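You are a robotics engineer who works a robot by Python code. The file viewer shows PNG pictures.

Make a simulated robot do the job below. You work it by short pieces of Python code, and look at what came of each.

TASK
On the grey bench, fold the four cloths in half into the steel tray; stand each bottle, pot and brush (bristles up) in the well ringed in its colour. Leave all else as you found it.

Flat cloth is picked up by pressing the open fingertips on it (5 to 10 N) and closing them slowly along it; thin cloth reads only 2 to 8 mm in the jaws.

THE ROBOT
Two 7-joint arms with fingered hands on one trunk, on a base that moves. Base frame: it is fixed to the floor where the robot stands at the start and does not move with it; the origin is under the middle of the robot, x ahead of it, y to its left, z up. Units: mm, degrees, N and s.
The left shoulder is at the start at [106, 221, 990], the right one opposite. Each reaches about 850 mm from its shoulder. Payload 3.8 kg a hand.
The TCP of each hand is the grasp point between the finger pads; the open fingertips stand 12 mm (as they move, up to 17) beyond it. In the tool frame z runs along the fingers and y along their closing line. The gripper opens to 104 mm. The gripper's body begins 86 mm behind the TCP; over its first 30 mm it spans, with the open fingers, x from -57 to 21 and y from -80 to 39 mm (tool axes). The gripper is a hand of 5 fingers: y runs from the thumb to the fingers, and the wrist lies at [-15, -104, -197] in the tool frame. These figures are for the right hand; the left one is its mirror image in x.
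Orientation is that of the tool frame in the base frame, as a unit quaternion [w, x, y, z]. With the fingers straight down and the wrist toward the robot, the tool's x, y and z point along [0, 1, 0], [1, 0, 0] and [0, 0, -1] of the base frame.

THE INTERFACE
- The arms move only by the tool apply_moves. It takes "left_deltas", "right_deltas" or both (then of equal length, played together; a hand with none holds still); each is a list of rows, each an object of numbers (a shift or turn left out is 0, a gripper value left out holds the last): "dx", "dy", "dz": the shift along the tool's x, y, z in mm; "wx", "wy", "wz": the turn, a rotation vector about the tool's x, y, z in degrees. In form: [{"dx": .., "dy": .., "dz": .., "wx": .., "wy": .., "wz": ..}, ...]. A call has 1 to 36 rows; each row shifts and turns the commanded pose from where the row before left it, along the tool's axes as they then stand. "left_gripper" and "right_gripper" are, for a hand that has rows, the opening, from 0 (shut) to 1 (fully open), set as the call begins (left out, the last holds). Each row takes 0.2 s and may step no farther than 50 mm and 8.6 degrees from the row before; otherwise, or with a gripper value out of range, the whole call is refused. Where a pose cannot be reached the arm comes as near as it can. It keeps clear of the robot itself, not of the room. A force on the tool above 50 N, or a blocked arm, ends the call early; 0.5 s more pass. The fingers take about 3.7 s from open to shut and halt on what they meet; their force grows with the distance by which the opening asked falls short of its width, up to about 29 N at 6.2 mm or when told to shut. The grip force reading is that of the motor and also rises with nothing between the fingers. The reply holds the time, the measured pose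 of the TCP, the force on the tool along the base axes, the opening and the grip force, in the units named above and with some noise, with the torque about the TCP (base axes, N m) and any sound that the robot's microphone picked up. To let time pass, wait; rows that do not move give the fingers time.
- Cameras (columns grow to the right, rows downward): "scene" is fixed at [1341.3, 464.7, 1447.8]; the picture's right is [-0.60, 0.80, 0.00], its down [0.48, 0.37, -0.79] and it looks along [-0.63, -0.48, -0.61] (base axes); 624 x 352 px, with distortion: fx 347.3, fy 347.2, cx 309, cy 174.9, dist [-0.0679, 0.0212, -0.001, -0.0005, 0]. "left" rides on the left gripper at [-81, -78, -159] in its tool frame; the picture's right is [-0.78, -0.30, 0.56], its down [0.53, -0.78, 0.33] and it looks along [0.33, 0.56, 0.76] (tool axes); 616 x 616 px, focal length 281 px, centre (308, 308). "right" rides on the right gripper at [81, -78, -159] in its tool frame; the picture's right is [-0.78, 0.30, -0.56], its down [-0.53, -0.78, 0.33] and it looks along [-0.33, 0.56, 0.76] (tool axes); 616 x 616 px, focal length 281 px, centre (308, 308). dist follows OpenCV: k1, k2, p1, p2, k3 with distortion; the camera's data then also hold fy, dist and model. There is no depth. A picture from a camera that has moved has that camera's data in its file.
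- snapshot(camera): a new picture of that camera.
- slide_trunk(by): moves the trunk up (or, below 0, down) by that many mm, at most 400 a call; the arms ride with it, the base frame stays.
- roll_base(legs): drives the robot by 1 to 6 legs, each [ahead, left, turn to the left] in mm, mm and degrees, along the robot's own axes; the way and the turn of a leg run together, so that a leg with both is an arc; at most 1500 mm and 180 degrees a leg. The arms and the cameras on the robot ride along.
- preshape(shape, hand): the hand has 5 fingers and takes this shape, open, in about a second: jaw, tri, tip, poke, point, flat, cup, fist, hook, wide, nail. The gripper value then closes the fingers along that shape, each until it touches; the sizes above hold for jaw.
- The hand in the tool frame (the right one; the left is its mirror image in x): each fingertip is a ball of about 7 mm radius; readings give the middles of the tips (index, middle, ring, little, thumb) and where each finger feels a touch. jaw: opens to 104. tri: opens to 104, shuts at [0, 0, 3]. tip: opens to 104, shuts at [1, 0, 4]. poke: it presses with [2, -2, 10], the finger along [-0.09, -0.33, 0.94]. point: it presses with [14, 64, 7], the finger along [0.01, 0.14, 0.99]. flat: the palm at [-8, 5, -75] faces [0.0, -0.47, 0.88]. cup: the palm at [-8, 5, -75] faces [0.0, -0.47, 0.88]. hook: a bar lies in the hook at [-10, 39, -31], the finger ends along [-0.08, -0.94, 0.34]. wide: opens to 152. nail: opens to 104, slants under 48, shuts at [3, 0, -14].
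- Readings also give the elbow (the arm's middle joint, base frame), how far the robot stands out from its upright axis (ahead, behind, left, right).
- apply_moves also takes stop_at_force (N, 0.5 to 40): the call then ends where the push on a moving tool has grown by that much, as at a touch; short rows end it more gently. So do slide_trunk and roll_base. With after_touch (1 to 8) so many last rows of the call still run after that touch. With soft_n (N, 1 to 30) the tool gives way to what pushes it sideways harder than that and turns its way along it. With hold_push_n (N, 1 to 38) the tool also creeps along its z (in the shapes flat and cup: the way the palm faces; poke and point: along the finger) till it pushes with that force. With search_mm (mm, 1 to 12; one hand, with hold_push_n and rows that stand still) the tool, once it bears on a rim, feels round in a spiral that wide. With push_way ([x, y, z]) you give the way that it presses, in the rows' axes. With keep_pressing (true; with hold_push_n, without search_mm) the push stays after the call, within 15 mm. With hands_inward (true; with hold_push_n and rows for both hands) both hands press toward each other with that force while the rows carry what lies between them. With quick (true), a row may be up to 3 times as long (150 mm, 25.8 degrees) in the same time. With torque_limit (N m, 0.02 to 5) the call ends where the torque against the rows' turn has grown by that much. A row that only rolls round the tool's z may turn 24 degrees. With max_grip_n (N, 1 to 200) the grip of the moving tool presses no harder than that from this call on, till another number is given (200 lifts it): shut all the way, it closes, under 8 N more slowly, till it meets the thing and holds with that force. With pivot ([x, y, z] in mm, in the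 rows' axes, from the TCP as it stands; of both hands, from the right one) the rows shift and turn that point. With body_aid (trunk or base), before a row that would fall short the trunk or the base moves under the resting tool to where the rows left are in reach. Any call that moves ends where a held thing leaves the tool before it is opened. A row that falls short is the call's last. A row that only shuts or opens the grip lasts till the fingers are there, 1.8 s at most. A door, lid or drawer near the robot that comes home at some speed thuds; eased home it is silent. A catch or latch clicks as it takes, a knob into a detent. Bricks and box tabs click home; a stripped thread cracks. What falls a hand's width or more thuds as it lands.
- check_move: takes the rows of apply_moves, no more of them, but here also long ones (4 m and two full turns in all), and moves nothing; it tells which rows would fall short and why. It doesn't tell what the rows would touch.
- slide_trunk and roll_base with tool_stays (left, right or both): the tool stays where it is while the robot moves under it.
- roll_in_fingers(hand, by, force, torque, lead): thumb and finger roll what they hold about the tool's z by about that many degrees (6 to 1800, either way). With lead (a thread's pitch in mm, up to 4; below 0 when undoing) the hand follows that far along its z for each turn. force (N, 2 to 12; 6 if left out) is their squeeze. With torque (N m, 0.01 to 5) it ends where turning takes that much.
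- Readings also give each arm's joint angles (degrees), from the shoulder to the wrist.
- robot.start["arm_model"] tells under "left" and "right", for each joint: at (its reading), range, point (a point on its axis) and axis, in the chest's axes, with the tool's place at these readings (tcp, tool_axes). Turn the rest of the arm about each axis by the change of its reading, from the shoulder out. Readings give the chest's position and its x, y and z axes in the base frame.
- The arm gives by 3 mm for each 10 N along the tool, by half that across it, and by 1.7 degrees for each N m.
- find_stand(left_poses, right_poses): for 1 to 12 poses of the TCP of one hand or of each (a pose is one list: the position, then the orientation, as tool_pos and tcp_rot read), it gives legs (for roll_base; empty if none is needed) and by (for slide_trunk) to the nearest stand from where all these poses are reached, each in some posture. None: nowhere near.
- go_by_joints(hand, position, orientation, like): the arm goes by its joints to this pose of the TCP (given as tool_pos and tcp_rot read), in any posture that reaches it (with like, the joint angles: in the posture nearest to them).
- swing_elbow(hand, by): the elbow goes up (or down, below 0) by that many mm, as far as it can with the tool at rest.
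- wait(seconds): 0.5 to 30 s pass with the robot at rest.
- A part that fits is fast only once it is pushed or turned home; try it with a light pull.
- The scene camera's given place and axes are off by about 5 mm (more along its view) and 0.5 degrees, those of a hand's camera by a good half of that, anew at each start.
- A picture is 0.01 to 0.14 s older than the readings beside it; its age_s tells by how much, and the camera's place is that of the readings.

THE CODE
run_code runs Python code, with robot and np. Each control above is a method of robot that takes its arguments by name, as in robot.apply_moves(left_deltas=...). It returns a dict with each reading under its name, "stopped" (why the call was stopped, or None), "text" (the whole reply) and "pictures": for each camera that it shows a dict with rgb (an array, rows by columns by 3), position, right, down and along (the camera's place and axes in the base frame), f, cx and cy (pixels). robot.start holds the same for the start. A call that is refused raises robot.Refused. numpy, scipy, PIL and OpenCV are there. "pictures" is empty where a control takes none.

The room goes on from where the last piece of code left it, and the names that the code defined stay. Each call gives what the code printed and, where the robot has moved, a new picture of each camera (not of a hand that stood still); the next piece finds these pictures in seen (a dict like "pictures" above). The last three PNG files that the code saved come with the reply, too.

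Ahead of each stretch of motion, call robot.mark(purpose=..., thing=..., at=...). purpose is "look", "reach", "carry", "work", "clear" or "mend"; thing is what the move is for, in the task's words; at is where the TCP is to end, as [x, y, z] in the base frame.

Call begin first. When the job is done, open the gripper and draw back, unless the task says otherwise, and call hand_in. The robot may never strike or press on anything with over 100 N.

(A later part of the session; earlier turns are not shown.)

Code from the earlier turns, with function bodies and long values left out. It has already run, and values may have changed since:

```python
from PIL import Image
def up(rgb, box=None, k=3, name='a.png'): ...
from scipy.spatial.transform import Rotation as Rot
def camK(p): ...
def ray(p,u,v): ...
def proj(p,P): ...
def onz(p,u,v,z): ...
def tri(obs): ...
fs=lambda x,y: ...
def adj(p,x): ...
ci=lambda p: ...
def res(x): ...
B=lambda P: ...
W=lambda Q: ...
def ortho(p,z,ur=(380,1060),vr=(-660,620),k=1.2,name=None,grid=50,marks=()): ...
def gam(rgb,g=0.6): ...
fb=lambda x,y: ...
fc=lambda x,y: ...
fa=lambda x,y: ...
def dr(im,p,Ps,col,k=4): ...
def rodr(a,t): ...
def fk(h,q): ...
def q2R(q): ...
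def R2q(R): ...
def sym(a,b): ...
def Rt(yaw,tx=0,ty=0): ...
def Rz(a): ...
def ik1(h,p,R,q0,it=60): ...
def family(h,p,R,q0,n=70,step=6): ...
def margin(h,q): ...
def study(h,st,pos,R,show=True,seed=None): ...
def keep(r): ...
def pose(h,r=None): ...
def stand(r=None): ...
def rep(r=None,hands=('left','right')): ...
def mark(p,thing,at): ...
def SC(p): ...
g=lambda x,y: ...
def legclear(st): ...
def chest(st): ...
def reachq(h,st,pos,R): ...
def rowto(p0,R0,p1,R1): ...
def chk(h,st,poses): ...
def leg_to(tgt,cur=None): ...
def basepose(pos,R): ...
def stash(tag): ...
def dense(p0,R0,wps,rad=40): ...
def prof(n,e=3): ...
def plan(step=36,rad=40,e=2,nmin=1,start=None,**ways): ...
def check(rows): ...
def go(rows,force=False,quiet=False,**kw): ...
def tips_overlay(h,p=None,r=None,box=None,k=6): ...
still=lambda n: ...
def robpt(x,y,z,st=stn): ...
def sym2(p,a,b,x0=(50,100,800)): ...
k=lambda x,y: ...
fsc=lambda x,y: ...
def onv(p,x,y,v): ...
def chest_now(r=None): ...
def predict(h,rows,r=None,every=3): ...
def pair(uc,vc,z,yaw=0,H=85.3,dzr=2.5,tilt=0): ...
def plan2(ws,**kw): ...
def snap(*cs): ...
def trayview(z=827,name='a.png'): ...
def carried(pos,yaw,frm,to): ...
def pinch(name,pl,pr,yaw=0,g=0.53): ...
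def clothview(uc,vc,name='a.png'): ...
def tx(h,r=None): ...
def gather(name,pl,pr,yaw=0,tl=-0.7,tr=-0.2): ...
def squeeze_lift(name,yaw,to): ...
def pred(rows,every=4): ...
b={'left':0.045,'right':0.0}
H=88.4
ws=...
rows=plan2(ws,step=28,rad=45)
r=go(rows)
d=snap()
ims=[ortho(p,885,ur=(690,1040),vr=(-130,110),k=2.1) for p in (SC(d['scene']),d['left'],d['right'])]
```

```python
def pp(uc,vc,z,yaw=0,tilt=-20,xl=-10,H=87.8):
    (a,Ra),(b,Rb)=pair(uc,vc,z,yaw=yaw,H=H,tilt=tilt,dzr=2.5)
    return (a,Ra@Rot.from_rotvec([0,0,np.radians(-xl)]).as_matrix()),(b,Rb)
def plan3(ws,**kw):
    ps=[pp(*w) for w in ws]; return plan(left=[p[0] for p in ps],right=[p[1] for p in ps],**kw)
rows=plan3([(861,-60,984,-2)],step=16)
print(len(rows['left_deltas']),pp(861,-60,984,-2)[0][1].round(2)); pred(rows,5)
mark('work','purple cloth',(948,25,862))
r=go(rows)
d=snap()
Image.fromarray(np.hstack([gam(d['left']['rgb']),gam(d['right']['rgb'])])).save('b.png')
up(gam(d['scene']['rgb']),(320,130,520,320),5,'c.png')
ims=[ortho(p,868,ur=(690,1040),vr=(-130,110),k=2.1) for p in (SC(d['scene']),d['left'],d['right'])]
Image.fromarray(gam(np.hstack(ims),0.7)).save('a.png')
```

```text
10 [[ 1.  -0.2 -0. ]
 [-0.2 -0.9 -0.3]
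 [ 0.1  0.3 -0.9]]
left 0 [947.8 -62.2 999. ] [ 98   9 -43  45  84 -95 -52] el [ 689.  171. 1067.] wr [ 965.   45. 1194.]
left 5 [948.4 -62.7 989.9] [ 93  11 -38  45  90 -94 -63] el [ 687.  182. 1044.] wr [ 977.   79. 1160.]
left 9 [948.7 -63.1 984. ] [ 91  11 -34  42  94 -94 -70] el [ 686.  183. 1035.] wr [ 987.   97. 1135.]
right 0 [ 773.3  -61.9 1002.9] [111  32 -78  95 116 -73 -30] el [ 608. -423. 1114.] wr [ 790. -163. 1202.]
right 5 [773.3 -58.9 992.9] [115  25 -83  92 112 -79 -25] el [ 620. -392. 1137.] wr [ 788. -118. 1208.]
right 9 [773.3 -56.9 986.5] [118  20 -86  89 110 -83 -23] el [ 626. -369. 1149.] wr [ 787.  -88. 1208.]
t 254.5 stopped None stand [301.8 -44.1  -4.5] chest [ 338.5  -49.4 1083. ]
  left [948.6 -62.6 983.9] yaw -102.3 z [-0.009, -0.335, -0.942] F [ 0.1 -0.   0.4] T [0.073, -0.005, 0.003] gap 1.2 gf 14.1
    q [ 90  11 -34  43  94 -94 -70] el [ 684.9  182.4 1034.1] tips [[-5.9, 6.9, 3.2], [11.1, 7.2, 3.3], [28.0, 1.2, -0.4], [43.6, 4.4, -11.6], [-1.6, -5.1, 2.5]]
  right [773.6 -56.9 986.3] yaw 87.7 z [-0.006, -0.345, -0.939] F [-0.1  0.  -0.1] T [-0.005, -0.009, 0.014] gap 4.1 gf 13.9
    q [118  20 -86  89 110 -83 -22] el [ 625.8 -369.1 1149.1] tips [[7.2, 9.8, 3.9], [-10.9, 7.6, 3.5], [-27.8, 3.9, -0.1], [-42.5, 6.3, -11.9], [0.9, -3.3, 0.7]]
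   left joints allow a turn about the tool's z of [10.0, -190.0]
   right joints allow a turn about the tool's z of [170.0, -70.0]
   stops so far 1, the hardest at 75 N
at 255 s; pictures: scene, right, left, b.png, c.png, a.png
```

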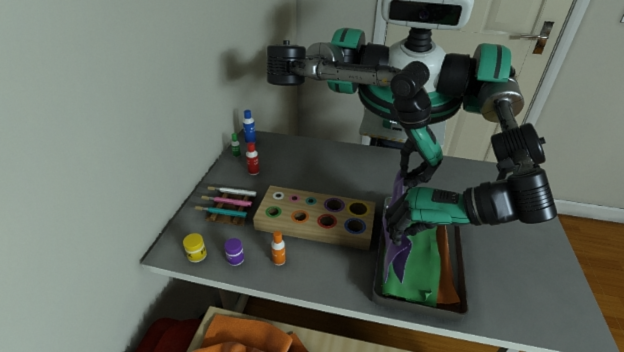

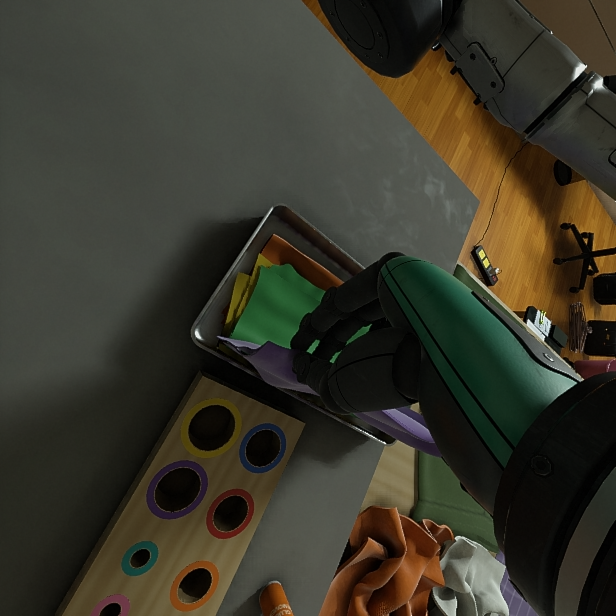

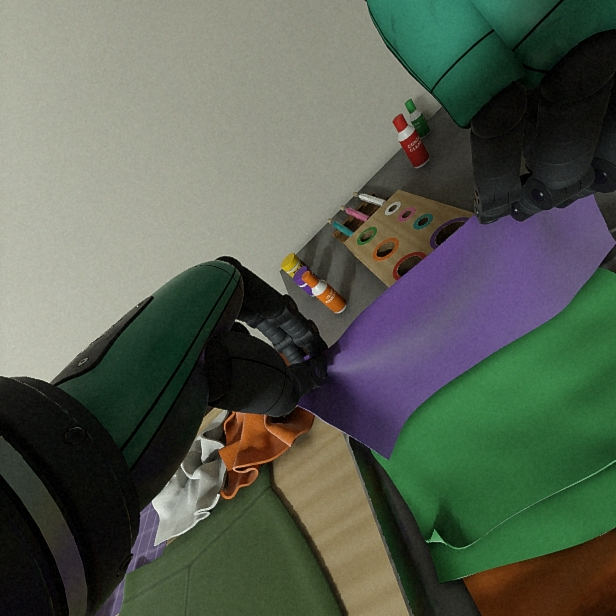

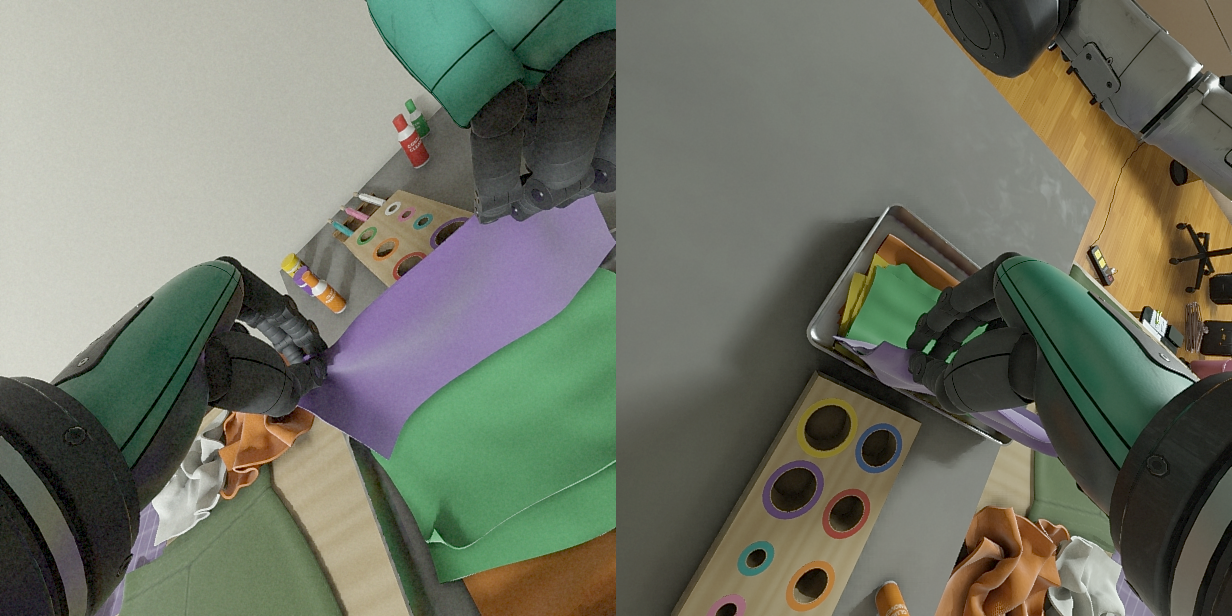

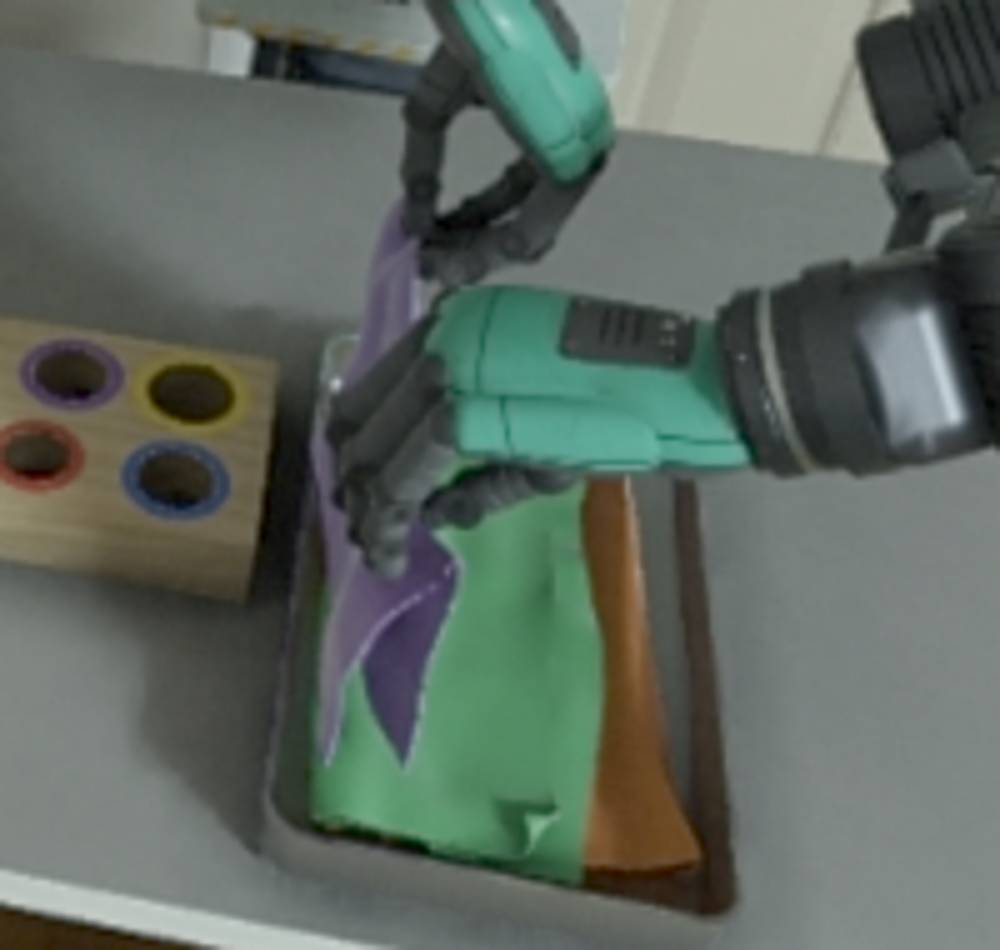

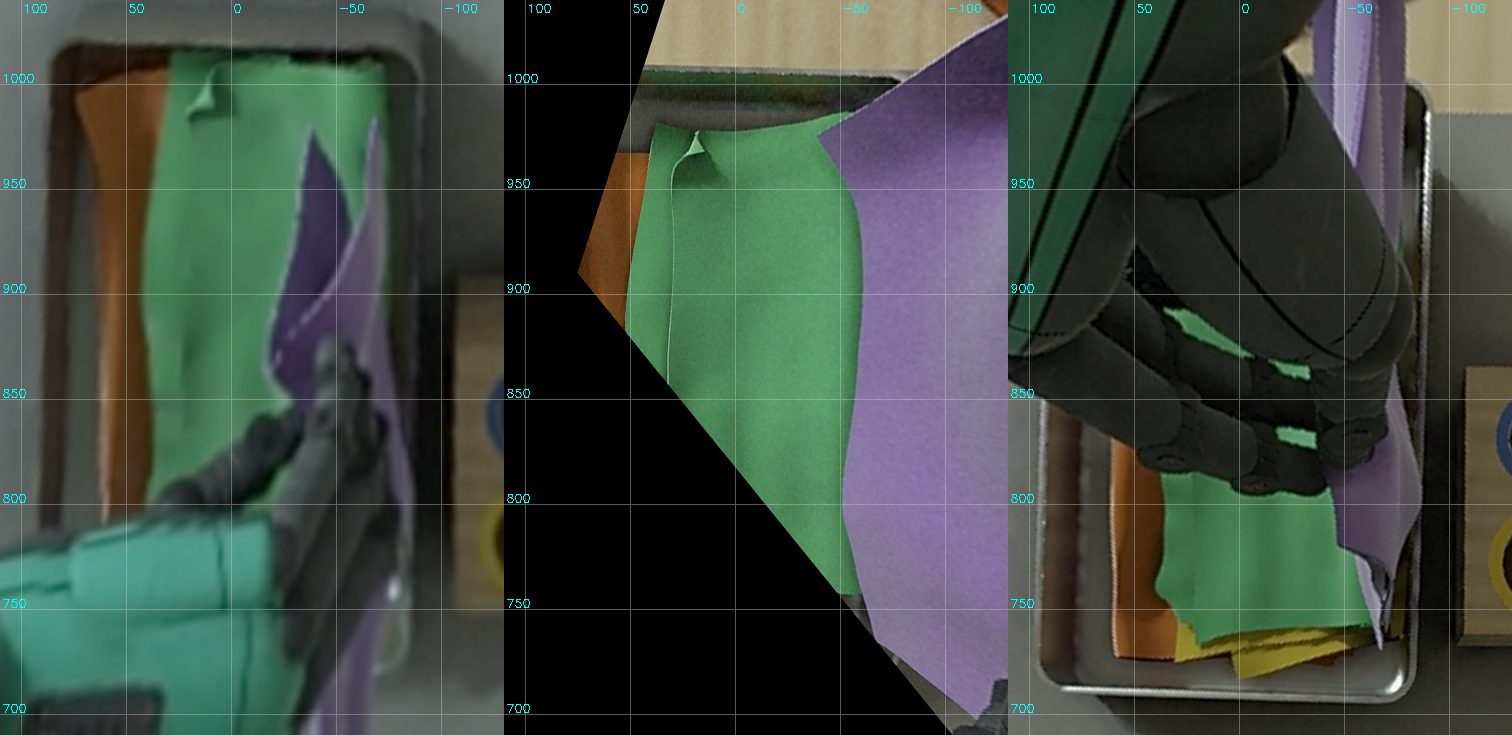

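```python
rows=plan3([(861,-58,968,-2),(861,-42,938,-2),(861,-12,902,-2),(861,16,876,-2),(861,36,863,-2)],step=17,rad=20)
print(len(rows['left_deltas'])); pred(rows,6)
mark('work','purple cloth',(948,33,863))
r=go(rows)
d=trayview(848)
Image.fromarray(np.hstack([gam(d['left']['rgb']),gam(d['right']['rgb'])])).save('b.png')
```

```text
12
left 0 [948.7 -62.1 978.6] [ 90  11 -34  43  94 -94 -70] el [ 685.  184. 1031.] wr [ 987.   98. 1131.]
left 6 [948.7 -15.6 903.5] [ 81  17 -33  47  94 -93 -78] el [672. 213. 989.] wr [ 987.  145. 1055.]
left 11 [948.7  32.9 863. ] [ 77  21 -32  45  95 -95 -84] el [663. 234. 975.] wr [ 987.  193. 1014.]
right 0 [773.5 -56.2 981. ] [118  20 -87  89 110 -83 -22] el [ 626. -370. 1147.] wr [ 786.  -87. 1202.]
right 6 [773.3  -9.5 906. ] [112  14 -92  87 104 -75 -20] el [ 642. -336. 1117.] wr [ 787.  -41. 1127.]
right 11 [773.3  39.1 865.5] [109   5 -94  80 101 -71 -18] el [ 651. -292. 1100.] wr [ 787.    8. 1087.]
t 257.5 stopped None stand [301.8 -44.1  -4.5] chest [ 338.4  -49.6 1083.4]
  left [949.6  32.1 862.8] yaw -103.0 z [-0.011, -0.347, -0.938] F [-0.7 -0.5  0.5] T [0.111, 0.021, -0.017] gap 1.2 gf 14.3
    q [ 78  20 -32  44  96 -95 -85] el [663.1 233.7 977.1] tips [[-5.9, 6.9, 3.2], [11.1, 7.2, 3.3], [28.0, 1.2, -0.4], [43.6, 4.4, -11.6], [-1.6, -5.1, 2.5]]
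  right [772.1  38.5 866.1] yaw 87.9 z [-0.019, -0.34, -0.94] F [ 0.3  0.1 -0.3] T [0.007, -0.014, 0.016] gap 4.1 gf 14.0
    q [109   5 -94  80 102 -71 -18] el [ 650.3 -292.1 1101. ] tips [[7.2, 9.8, 3.9], [-10.9, 7.6, 3.5], [-27.8, 3.9, -0.1], [-42.5, 6.3, -11.9], [0.9, -3.3, 0.7]]
   left joints allow a turn about the tool's z of [10.0, -220.0]
   right joints allow a turn about the tool's z of [130.0, -60.0]
   stops so far 1, the hardest at 75 N
at 258 s; pictures: scene, right, left, a.png, c.png, b.png
```

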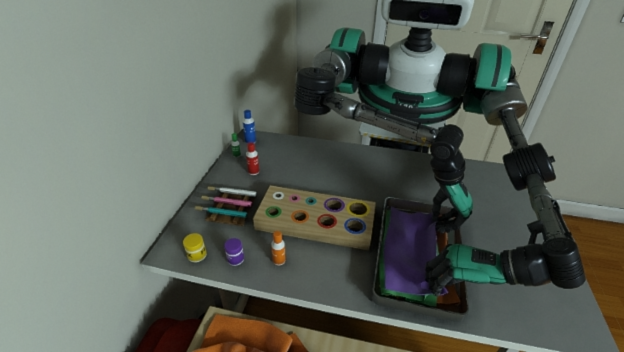

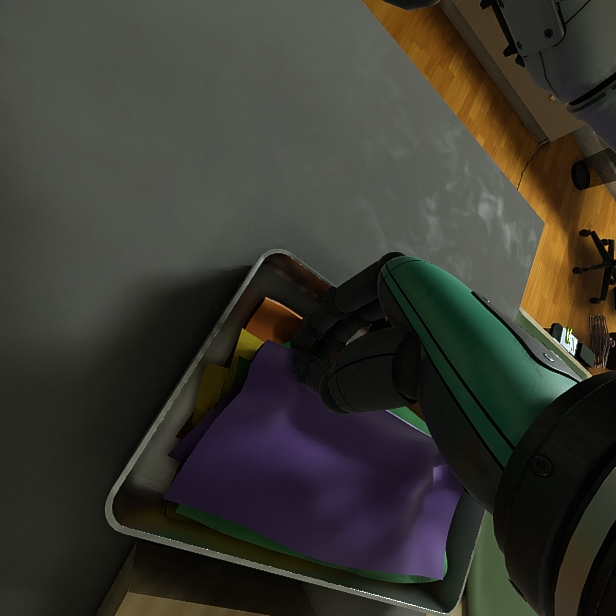

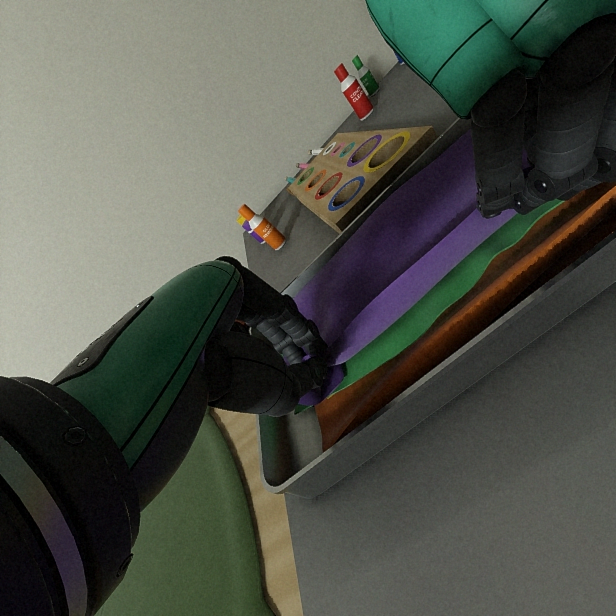

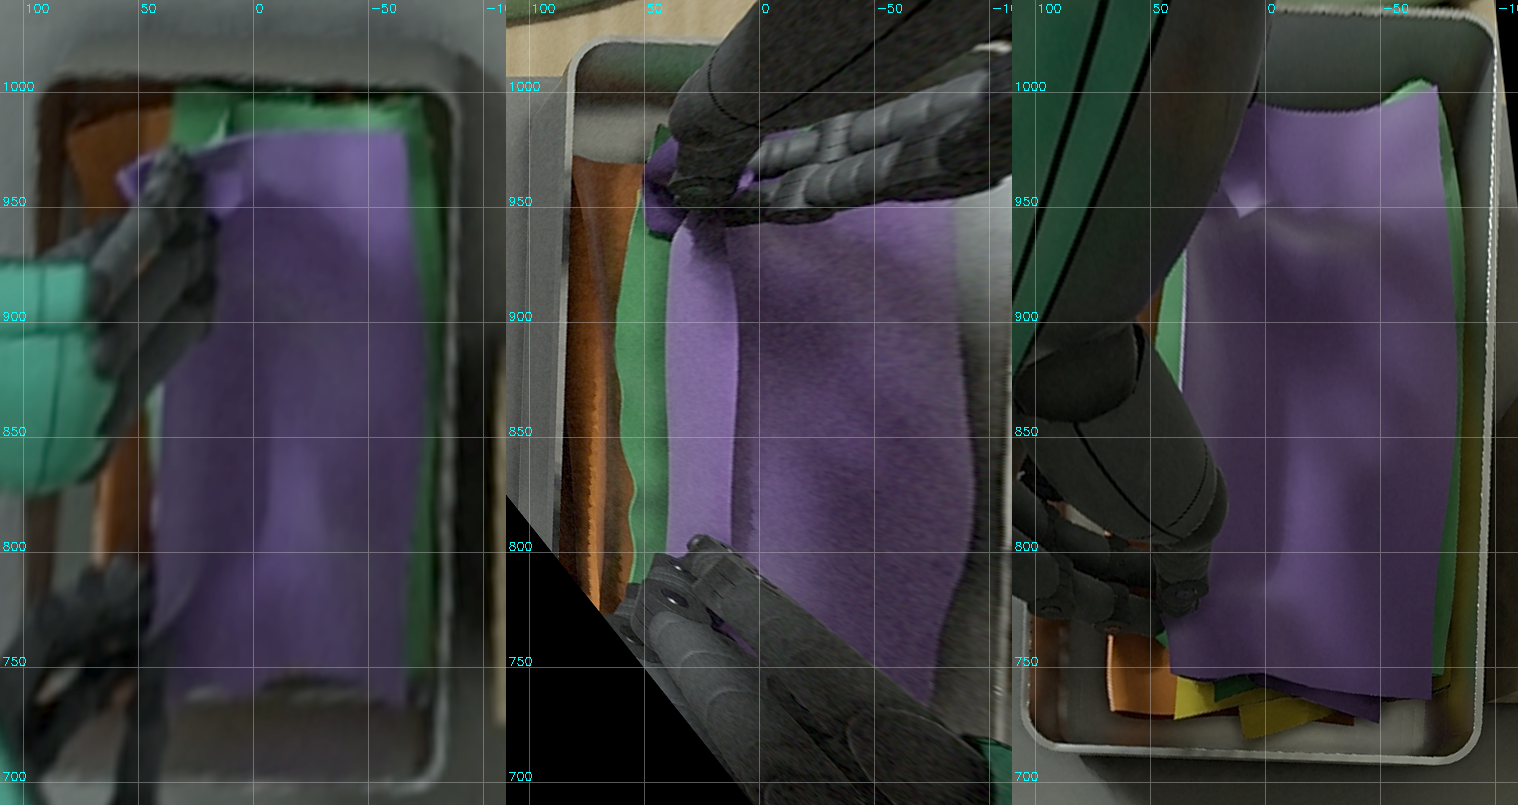

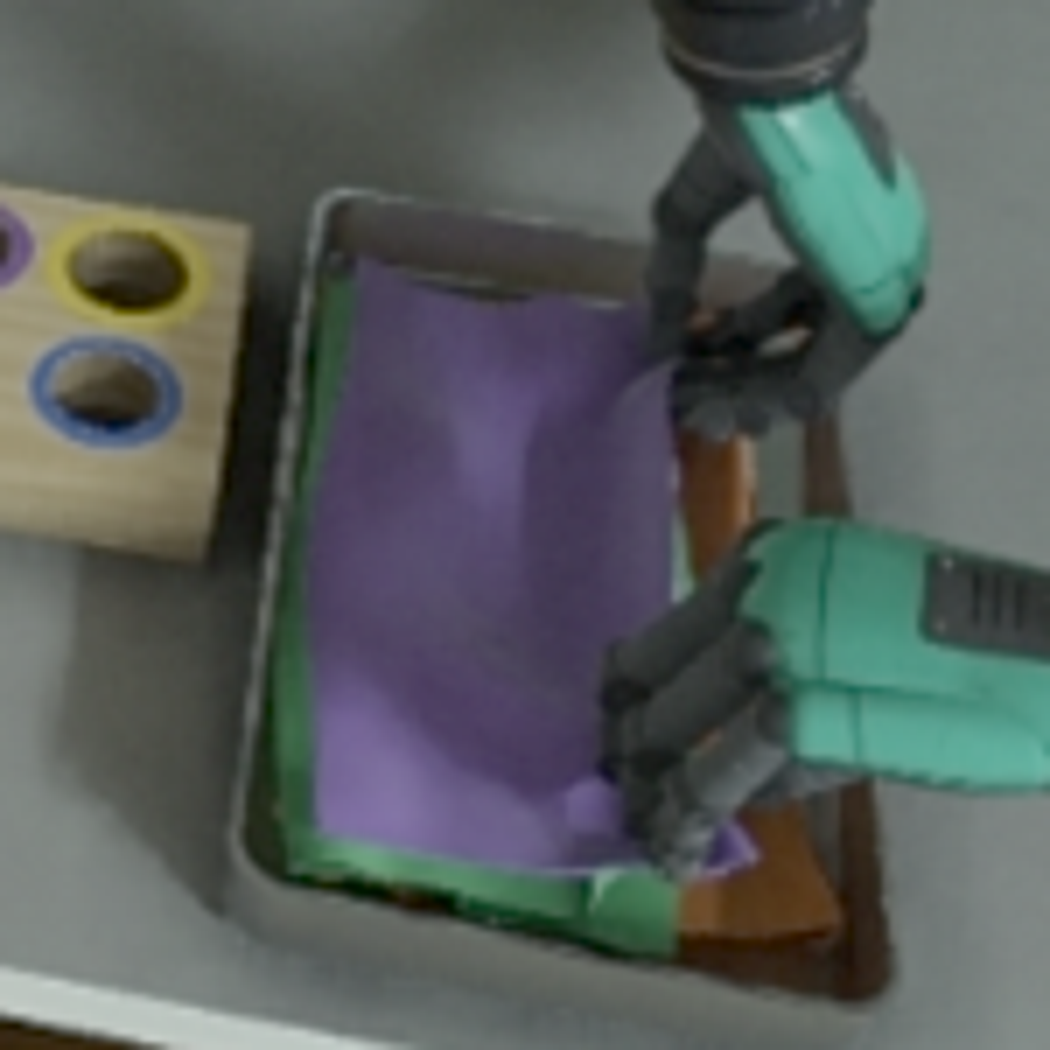

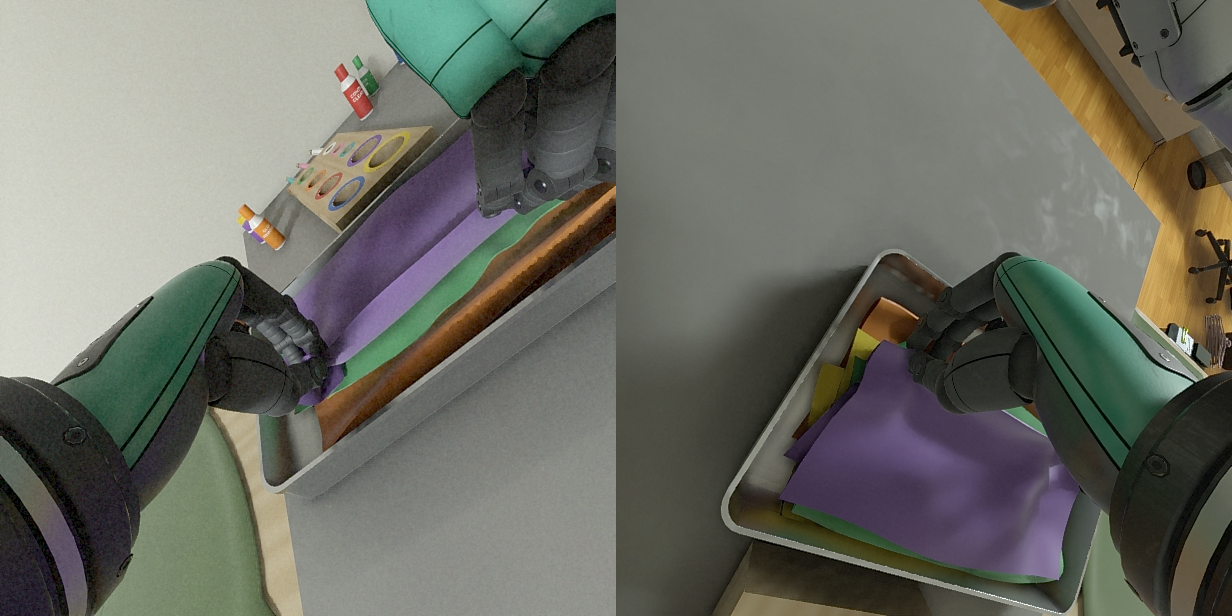

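```python
rows=plan3([(861,43,858,-1.5,-13,-7),(861,49,857,-1,-6,-4)],step=8,rad=8)
print(len(rows['left_deltas']))
mark('work','purple cloth',(948,47,857))
r=go(rows,stop_at_force=None) if False else go(rows)
d=trayview(848)
Image.fromarray(np.hstack([gam(d['left']['rgb']),gam(d['right']['rgb'])])).save('b.png')
```

```text
13
t 260.6 stopped None stand [301.8 -44.1  -4.5] chest [ 338.2  -49.5 1083.4]
  left [948.8  47.1 856.4] yaw -95.1 z [-0.004, -0.108, -0.994] F [-0.1 -0.3  0.3] T [0.063, -0.0, 0.01] gap 1.2 gf 13.5
    q [ 77  24 -37  54  87 -92 -71] el [659.6 247.6 977.1] tips [[-5.9, 6.9, 3.2], [11.1, 7.2, 3.3], [28.0, 1.2, -0.4], [43.6, 4.4, -11.6], [0.2, -5.0, 2.1]]
  right [773.6  51.1 859.8] yaw 89.0 z [-0.002, -0.108, -0.994] F [ 0.   0.1 -0.1] T [0.004, -0.008, 0.011] gap 3.5 gf 13.6
    q [103  12 -90  87 101 -60 -22] el [ 646.9 -328.9 1072.1] tips [[7.2, 9.8, 3.9], [-10.9, 7.6, 3.5], [-27.8, 3.9, -0.1], [-42.5, 6.3, -11.9], [0.9, -3.3, 0.7]]
   left joints allow a turn about the tool's z of [20.0, -210.0]
   right joints allow a turn about the tool's z of [150.0, -70.0]
   stops so far 1, the hardest at 75 N
at 261 s; pictures: scene, right, left, a.png, c.png, b.png
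```

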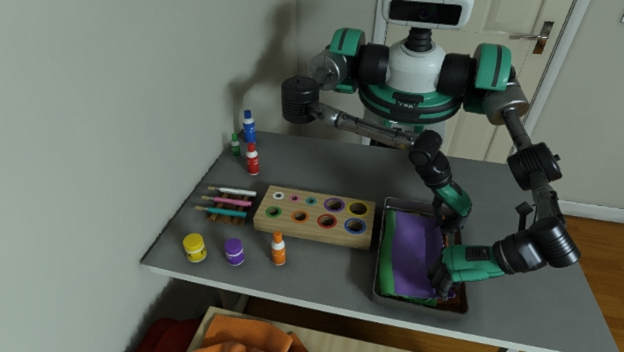

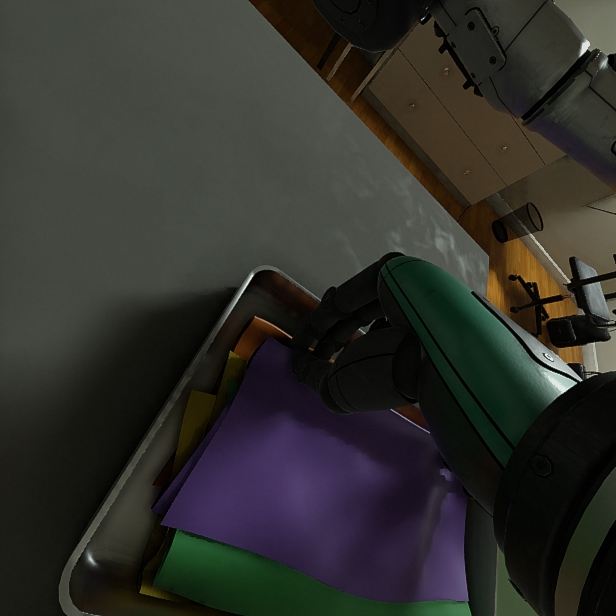

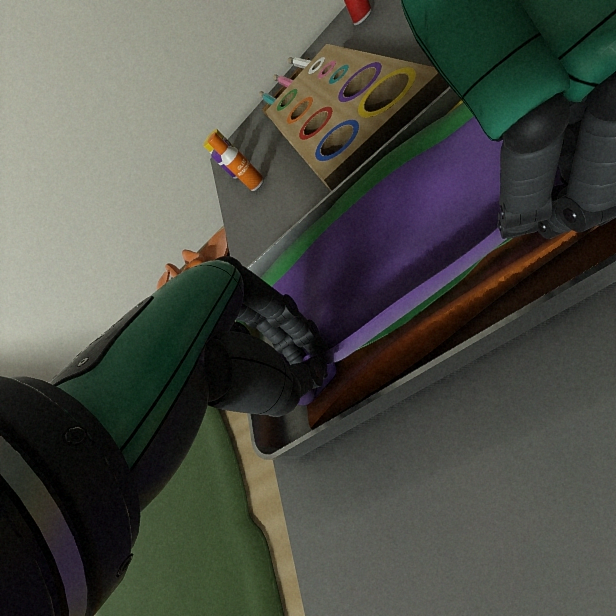

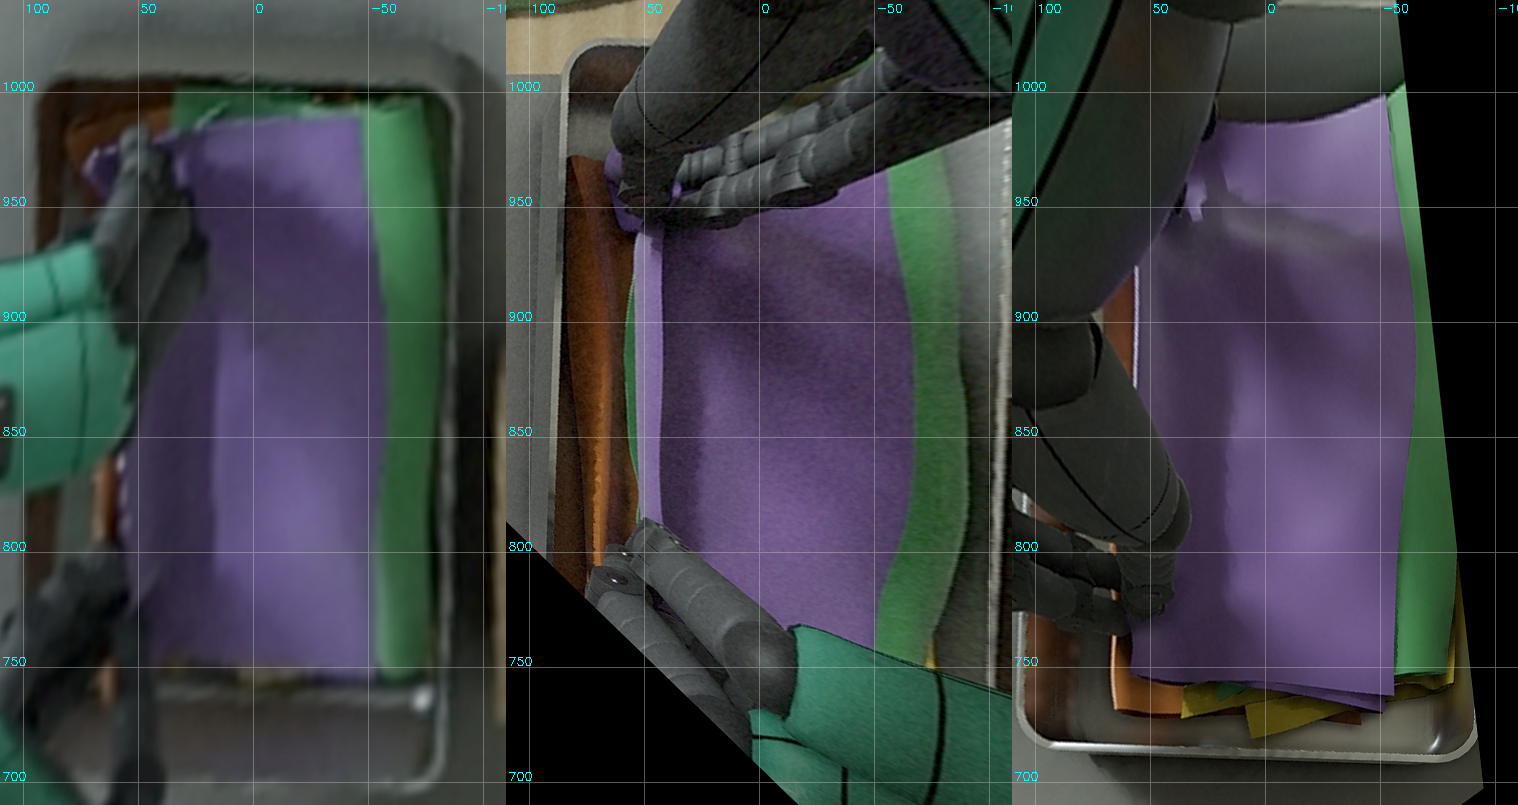

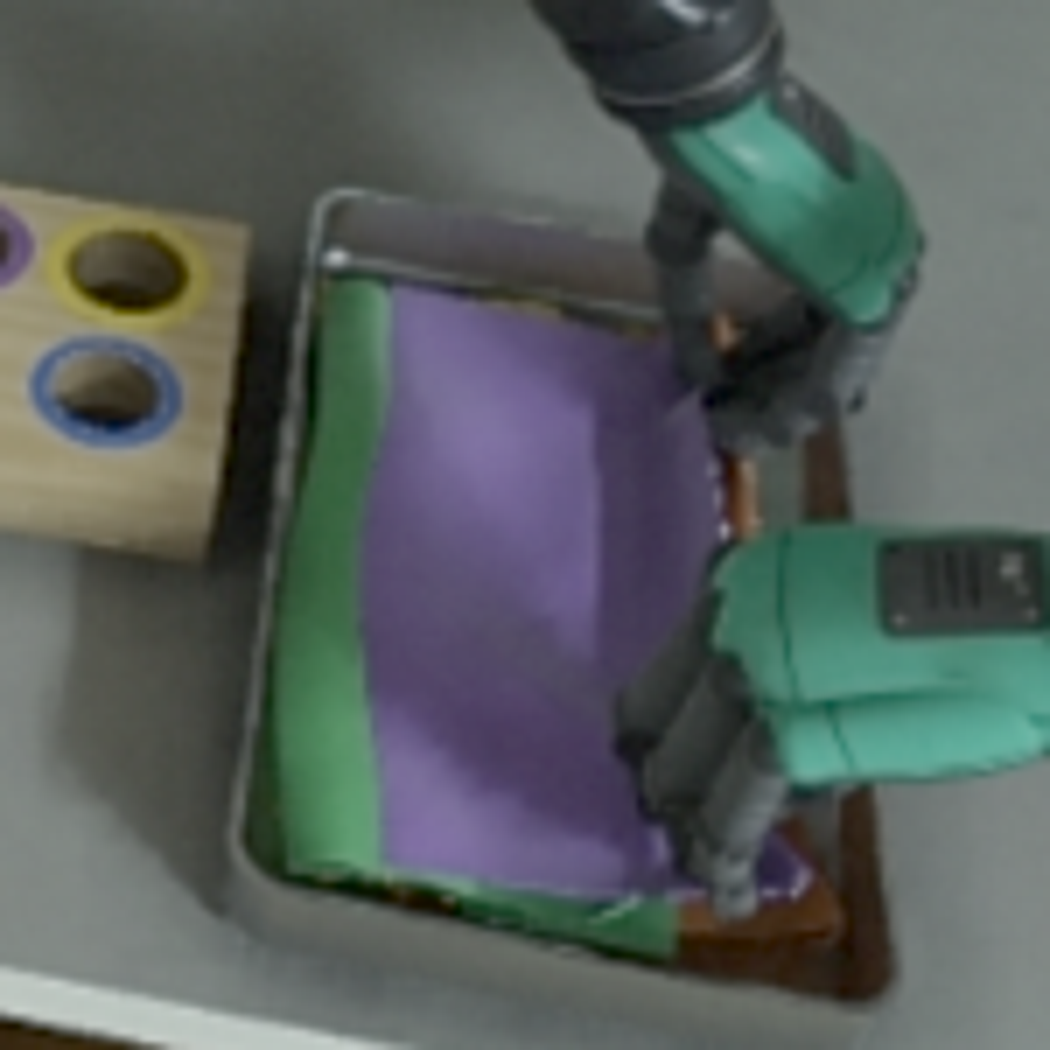

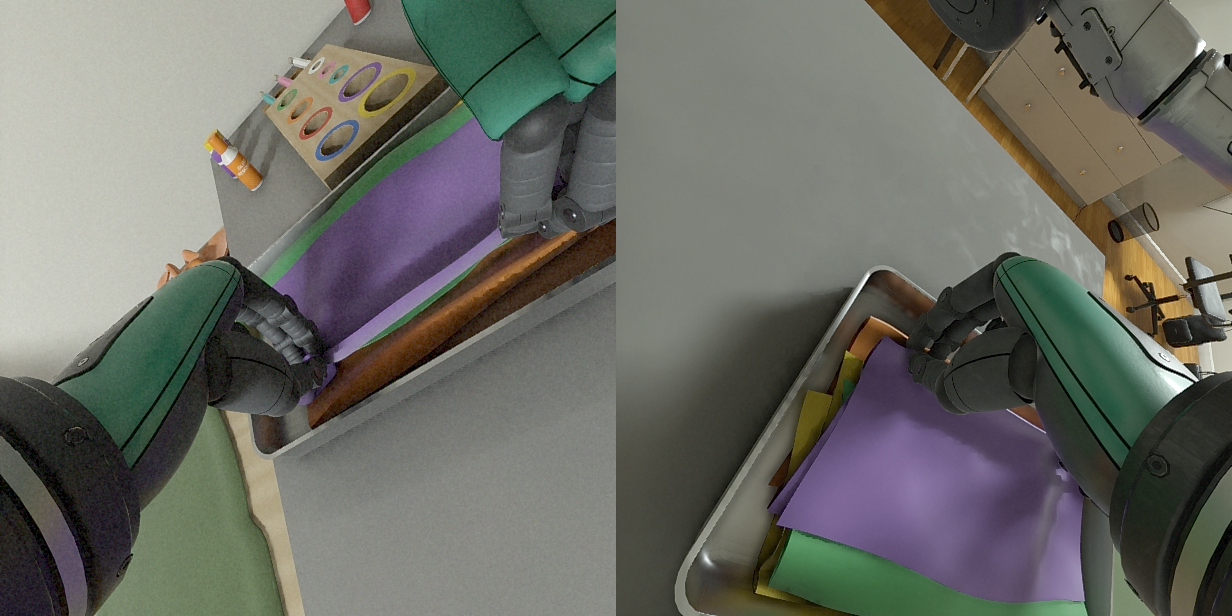

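```python
mark('clear','purple cloth',(948,44,885))
pl,Rl=pose('left'); pr,Rr_=pose('right')
rows=plan(step=5,nmin=6,left=[(pl+[0,-3,14],Rl)],right=[(pr+[0,-3,14],Rr_)])
for k in rows: rows[k]=still(2)+rows[k]
r=keep(robot.apply_moves(**rows,left_gripper=0.2,right_gripper=0.17)); rep()
d=trayview(845)
up(gam(d['left']['rgb'],0.55),(220,250,420,450),5,'b.png')
```

```text
t 263.2 stopped None stand [301.8 -44.1  -4.5] chest [ 338.3  -49.5 1083.4]
  left [949.2  44.4 870.9] yaw -95.1 z [-0.004, -0.11, -0.994] F [ 0.3 -0.3  0.3] T [0.076, -0.041, 0.036] gap 20.6 gf 0.1
    q [ 79  23 -37  54  87 -93 -70] el [661.6 245.3 981.9] tips [[-6.0, 17.1, 3.6], [10.3, 17.8, 4.7], [27.7, 16.6, -0.2], [43.2, 18.5, -12.0], [-0.4, -18.2, 3.2]]
  right [773.6  47.8 873.1] yaw 89.0 z [-0.002, -0.11, -0.994] F [-0.1  0.  -0.1] T [-0.028, -0.01, 0.021] gap 17.1 gf 0.2
    q [104  13 -89  87 101 -62 -22] el [ 645.8 -331.8 1077. ] tips [[5.9, 15.8, 3.9], [-11.1, 15.6, 4.2], [-27.9, 16.0, 0.3], [-43.0, 20.1, -12.0], [-0.2, -16.9, 3.5]]
   left joints allow a turn about the tool's z of [20.0, -210.0]
   right joints allow a turn about the tool's z of [150.0, -70.0]
   stops so far 1, the hardest at 75 N
at 263 s; pictures: scene, right, left, a.png, c.png, b.png
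```

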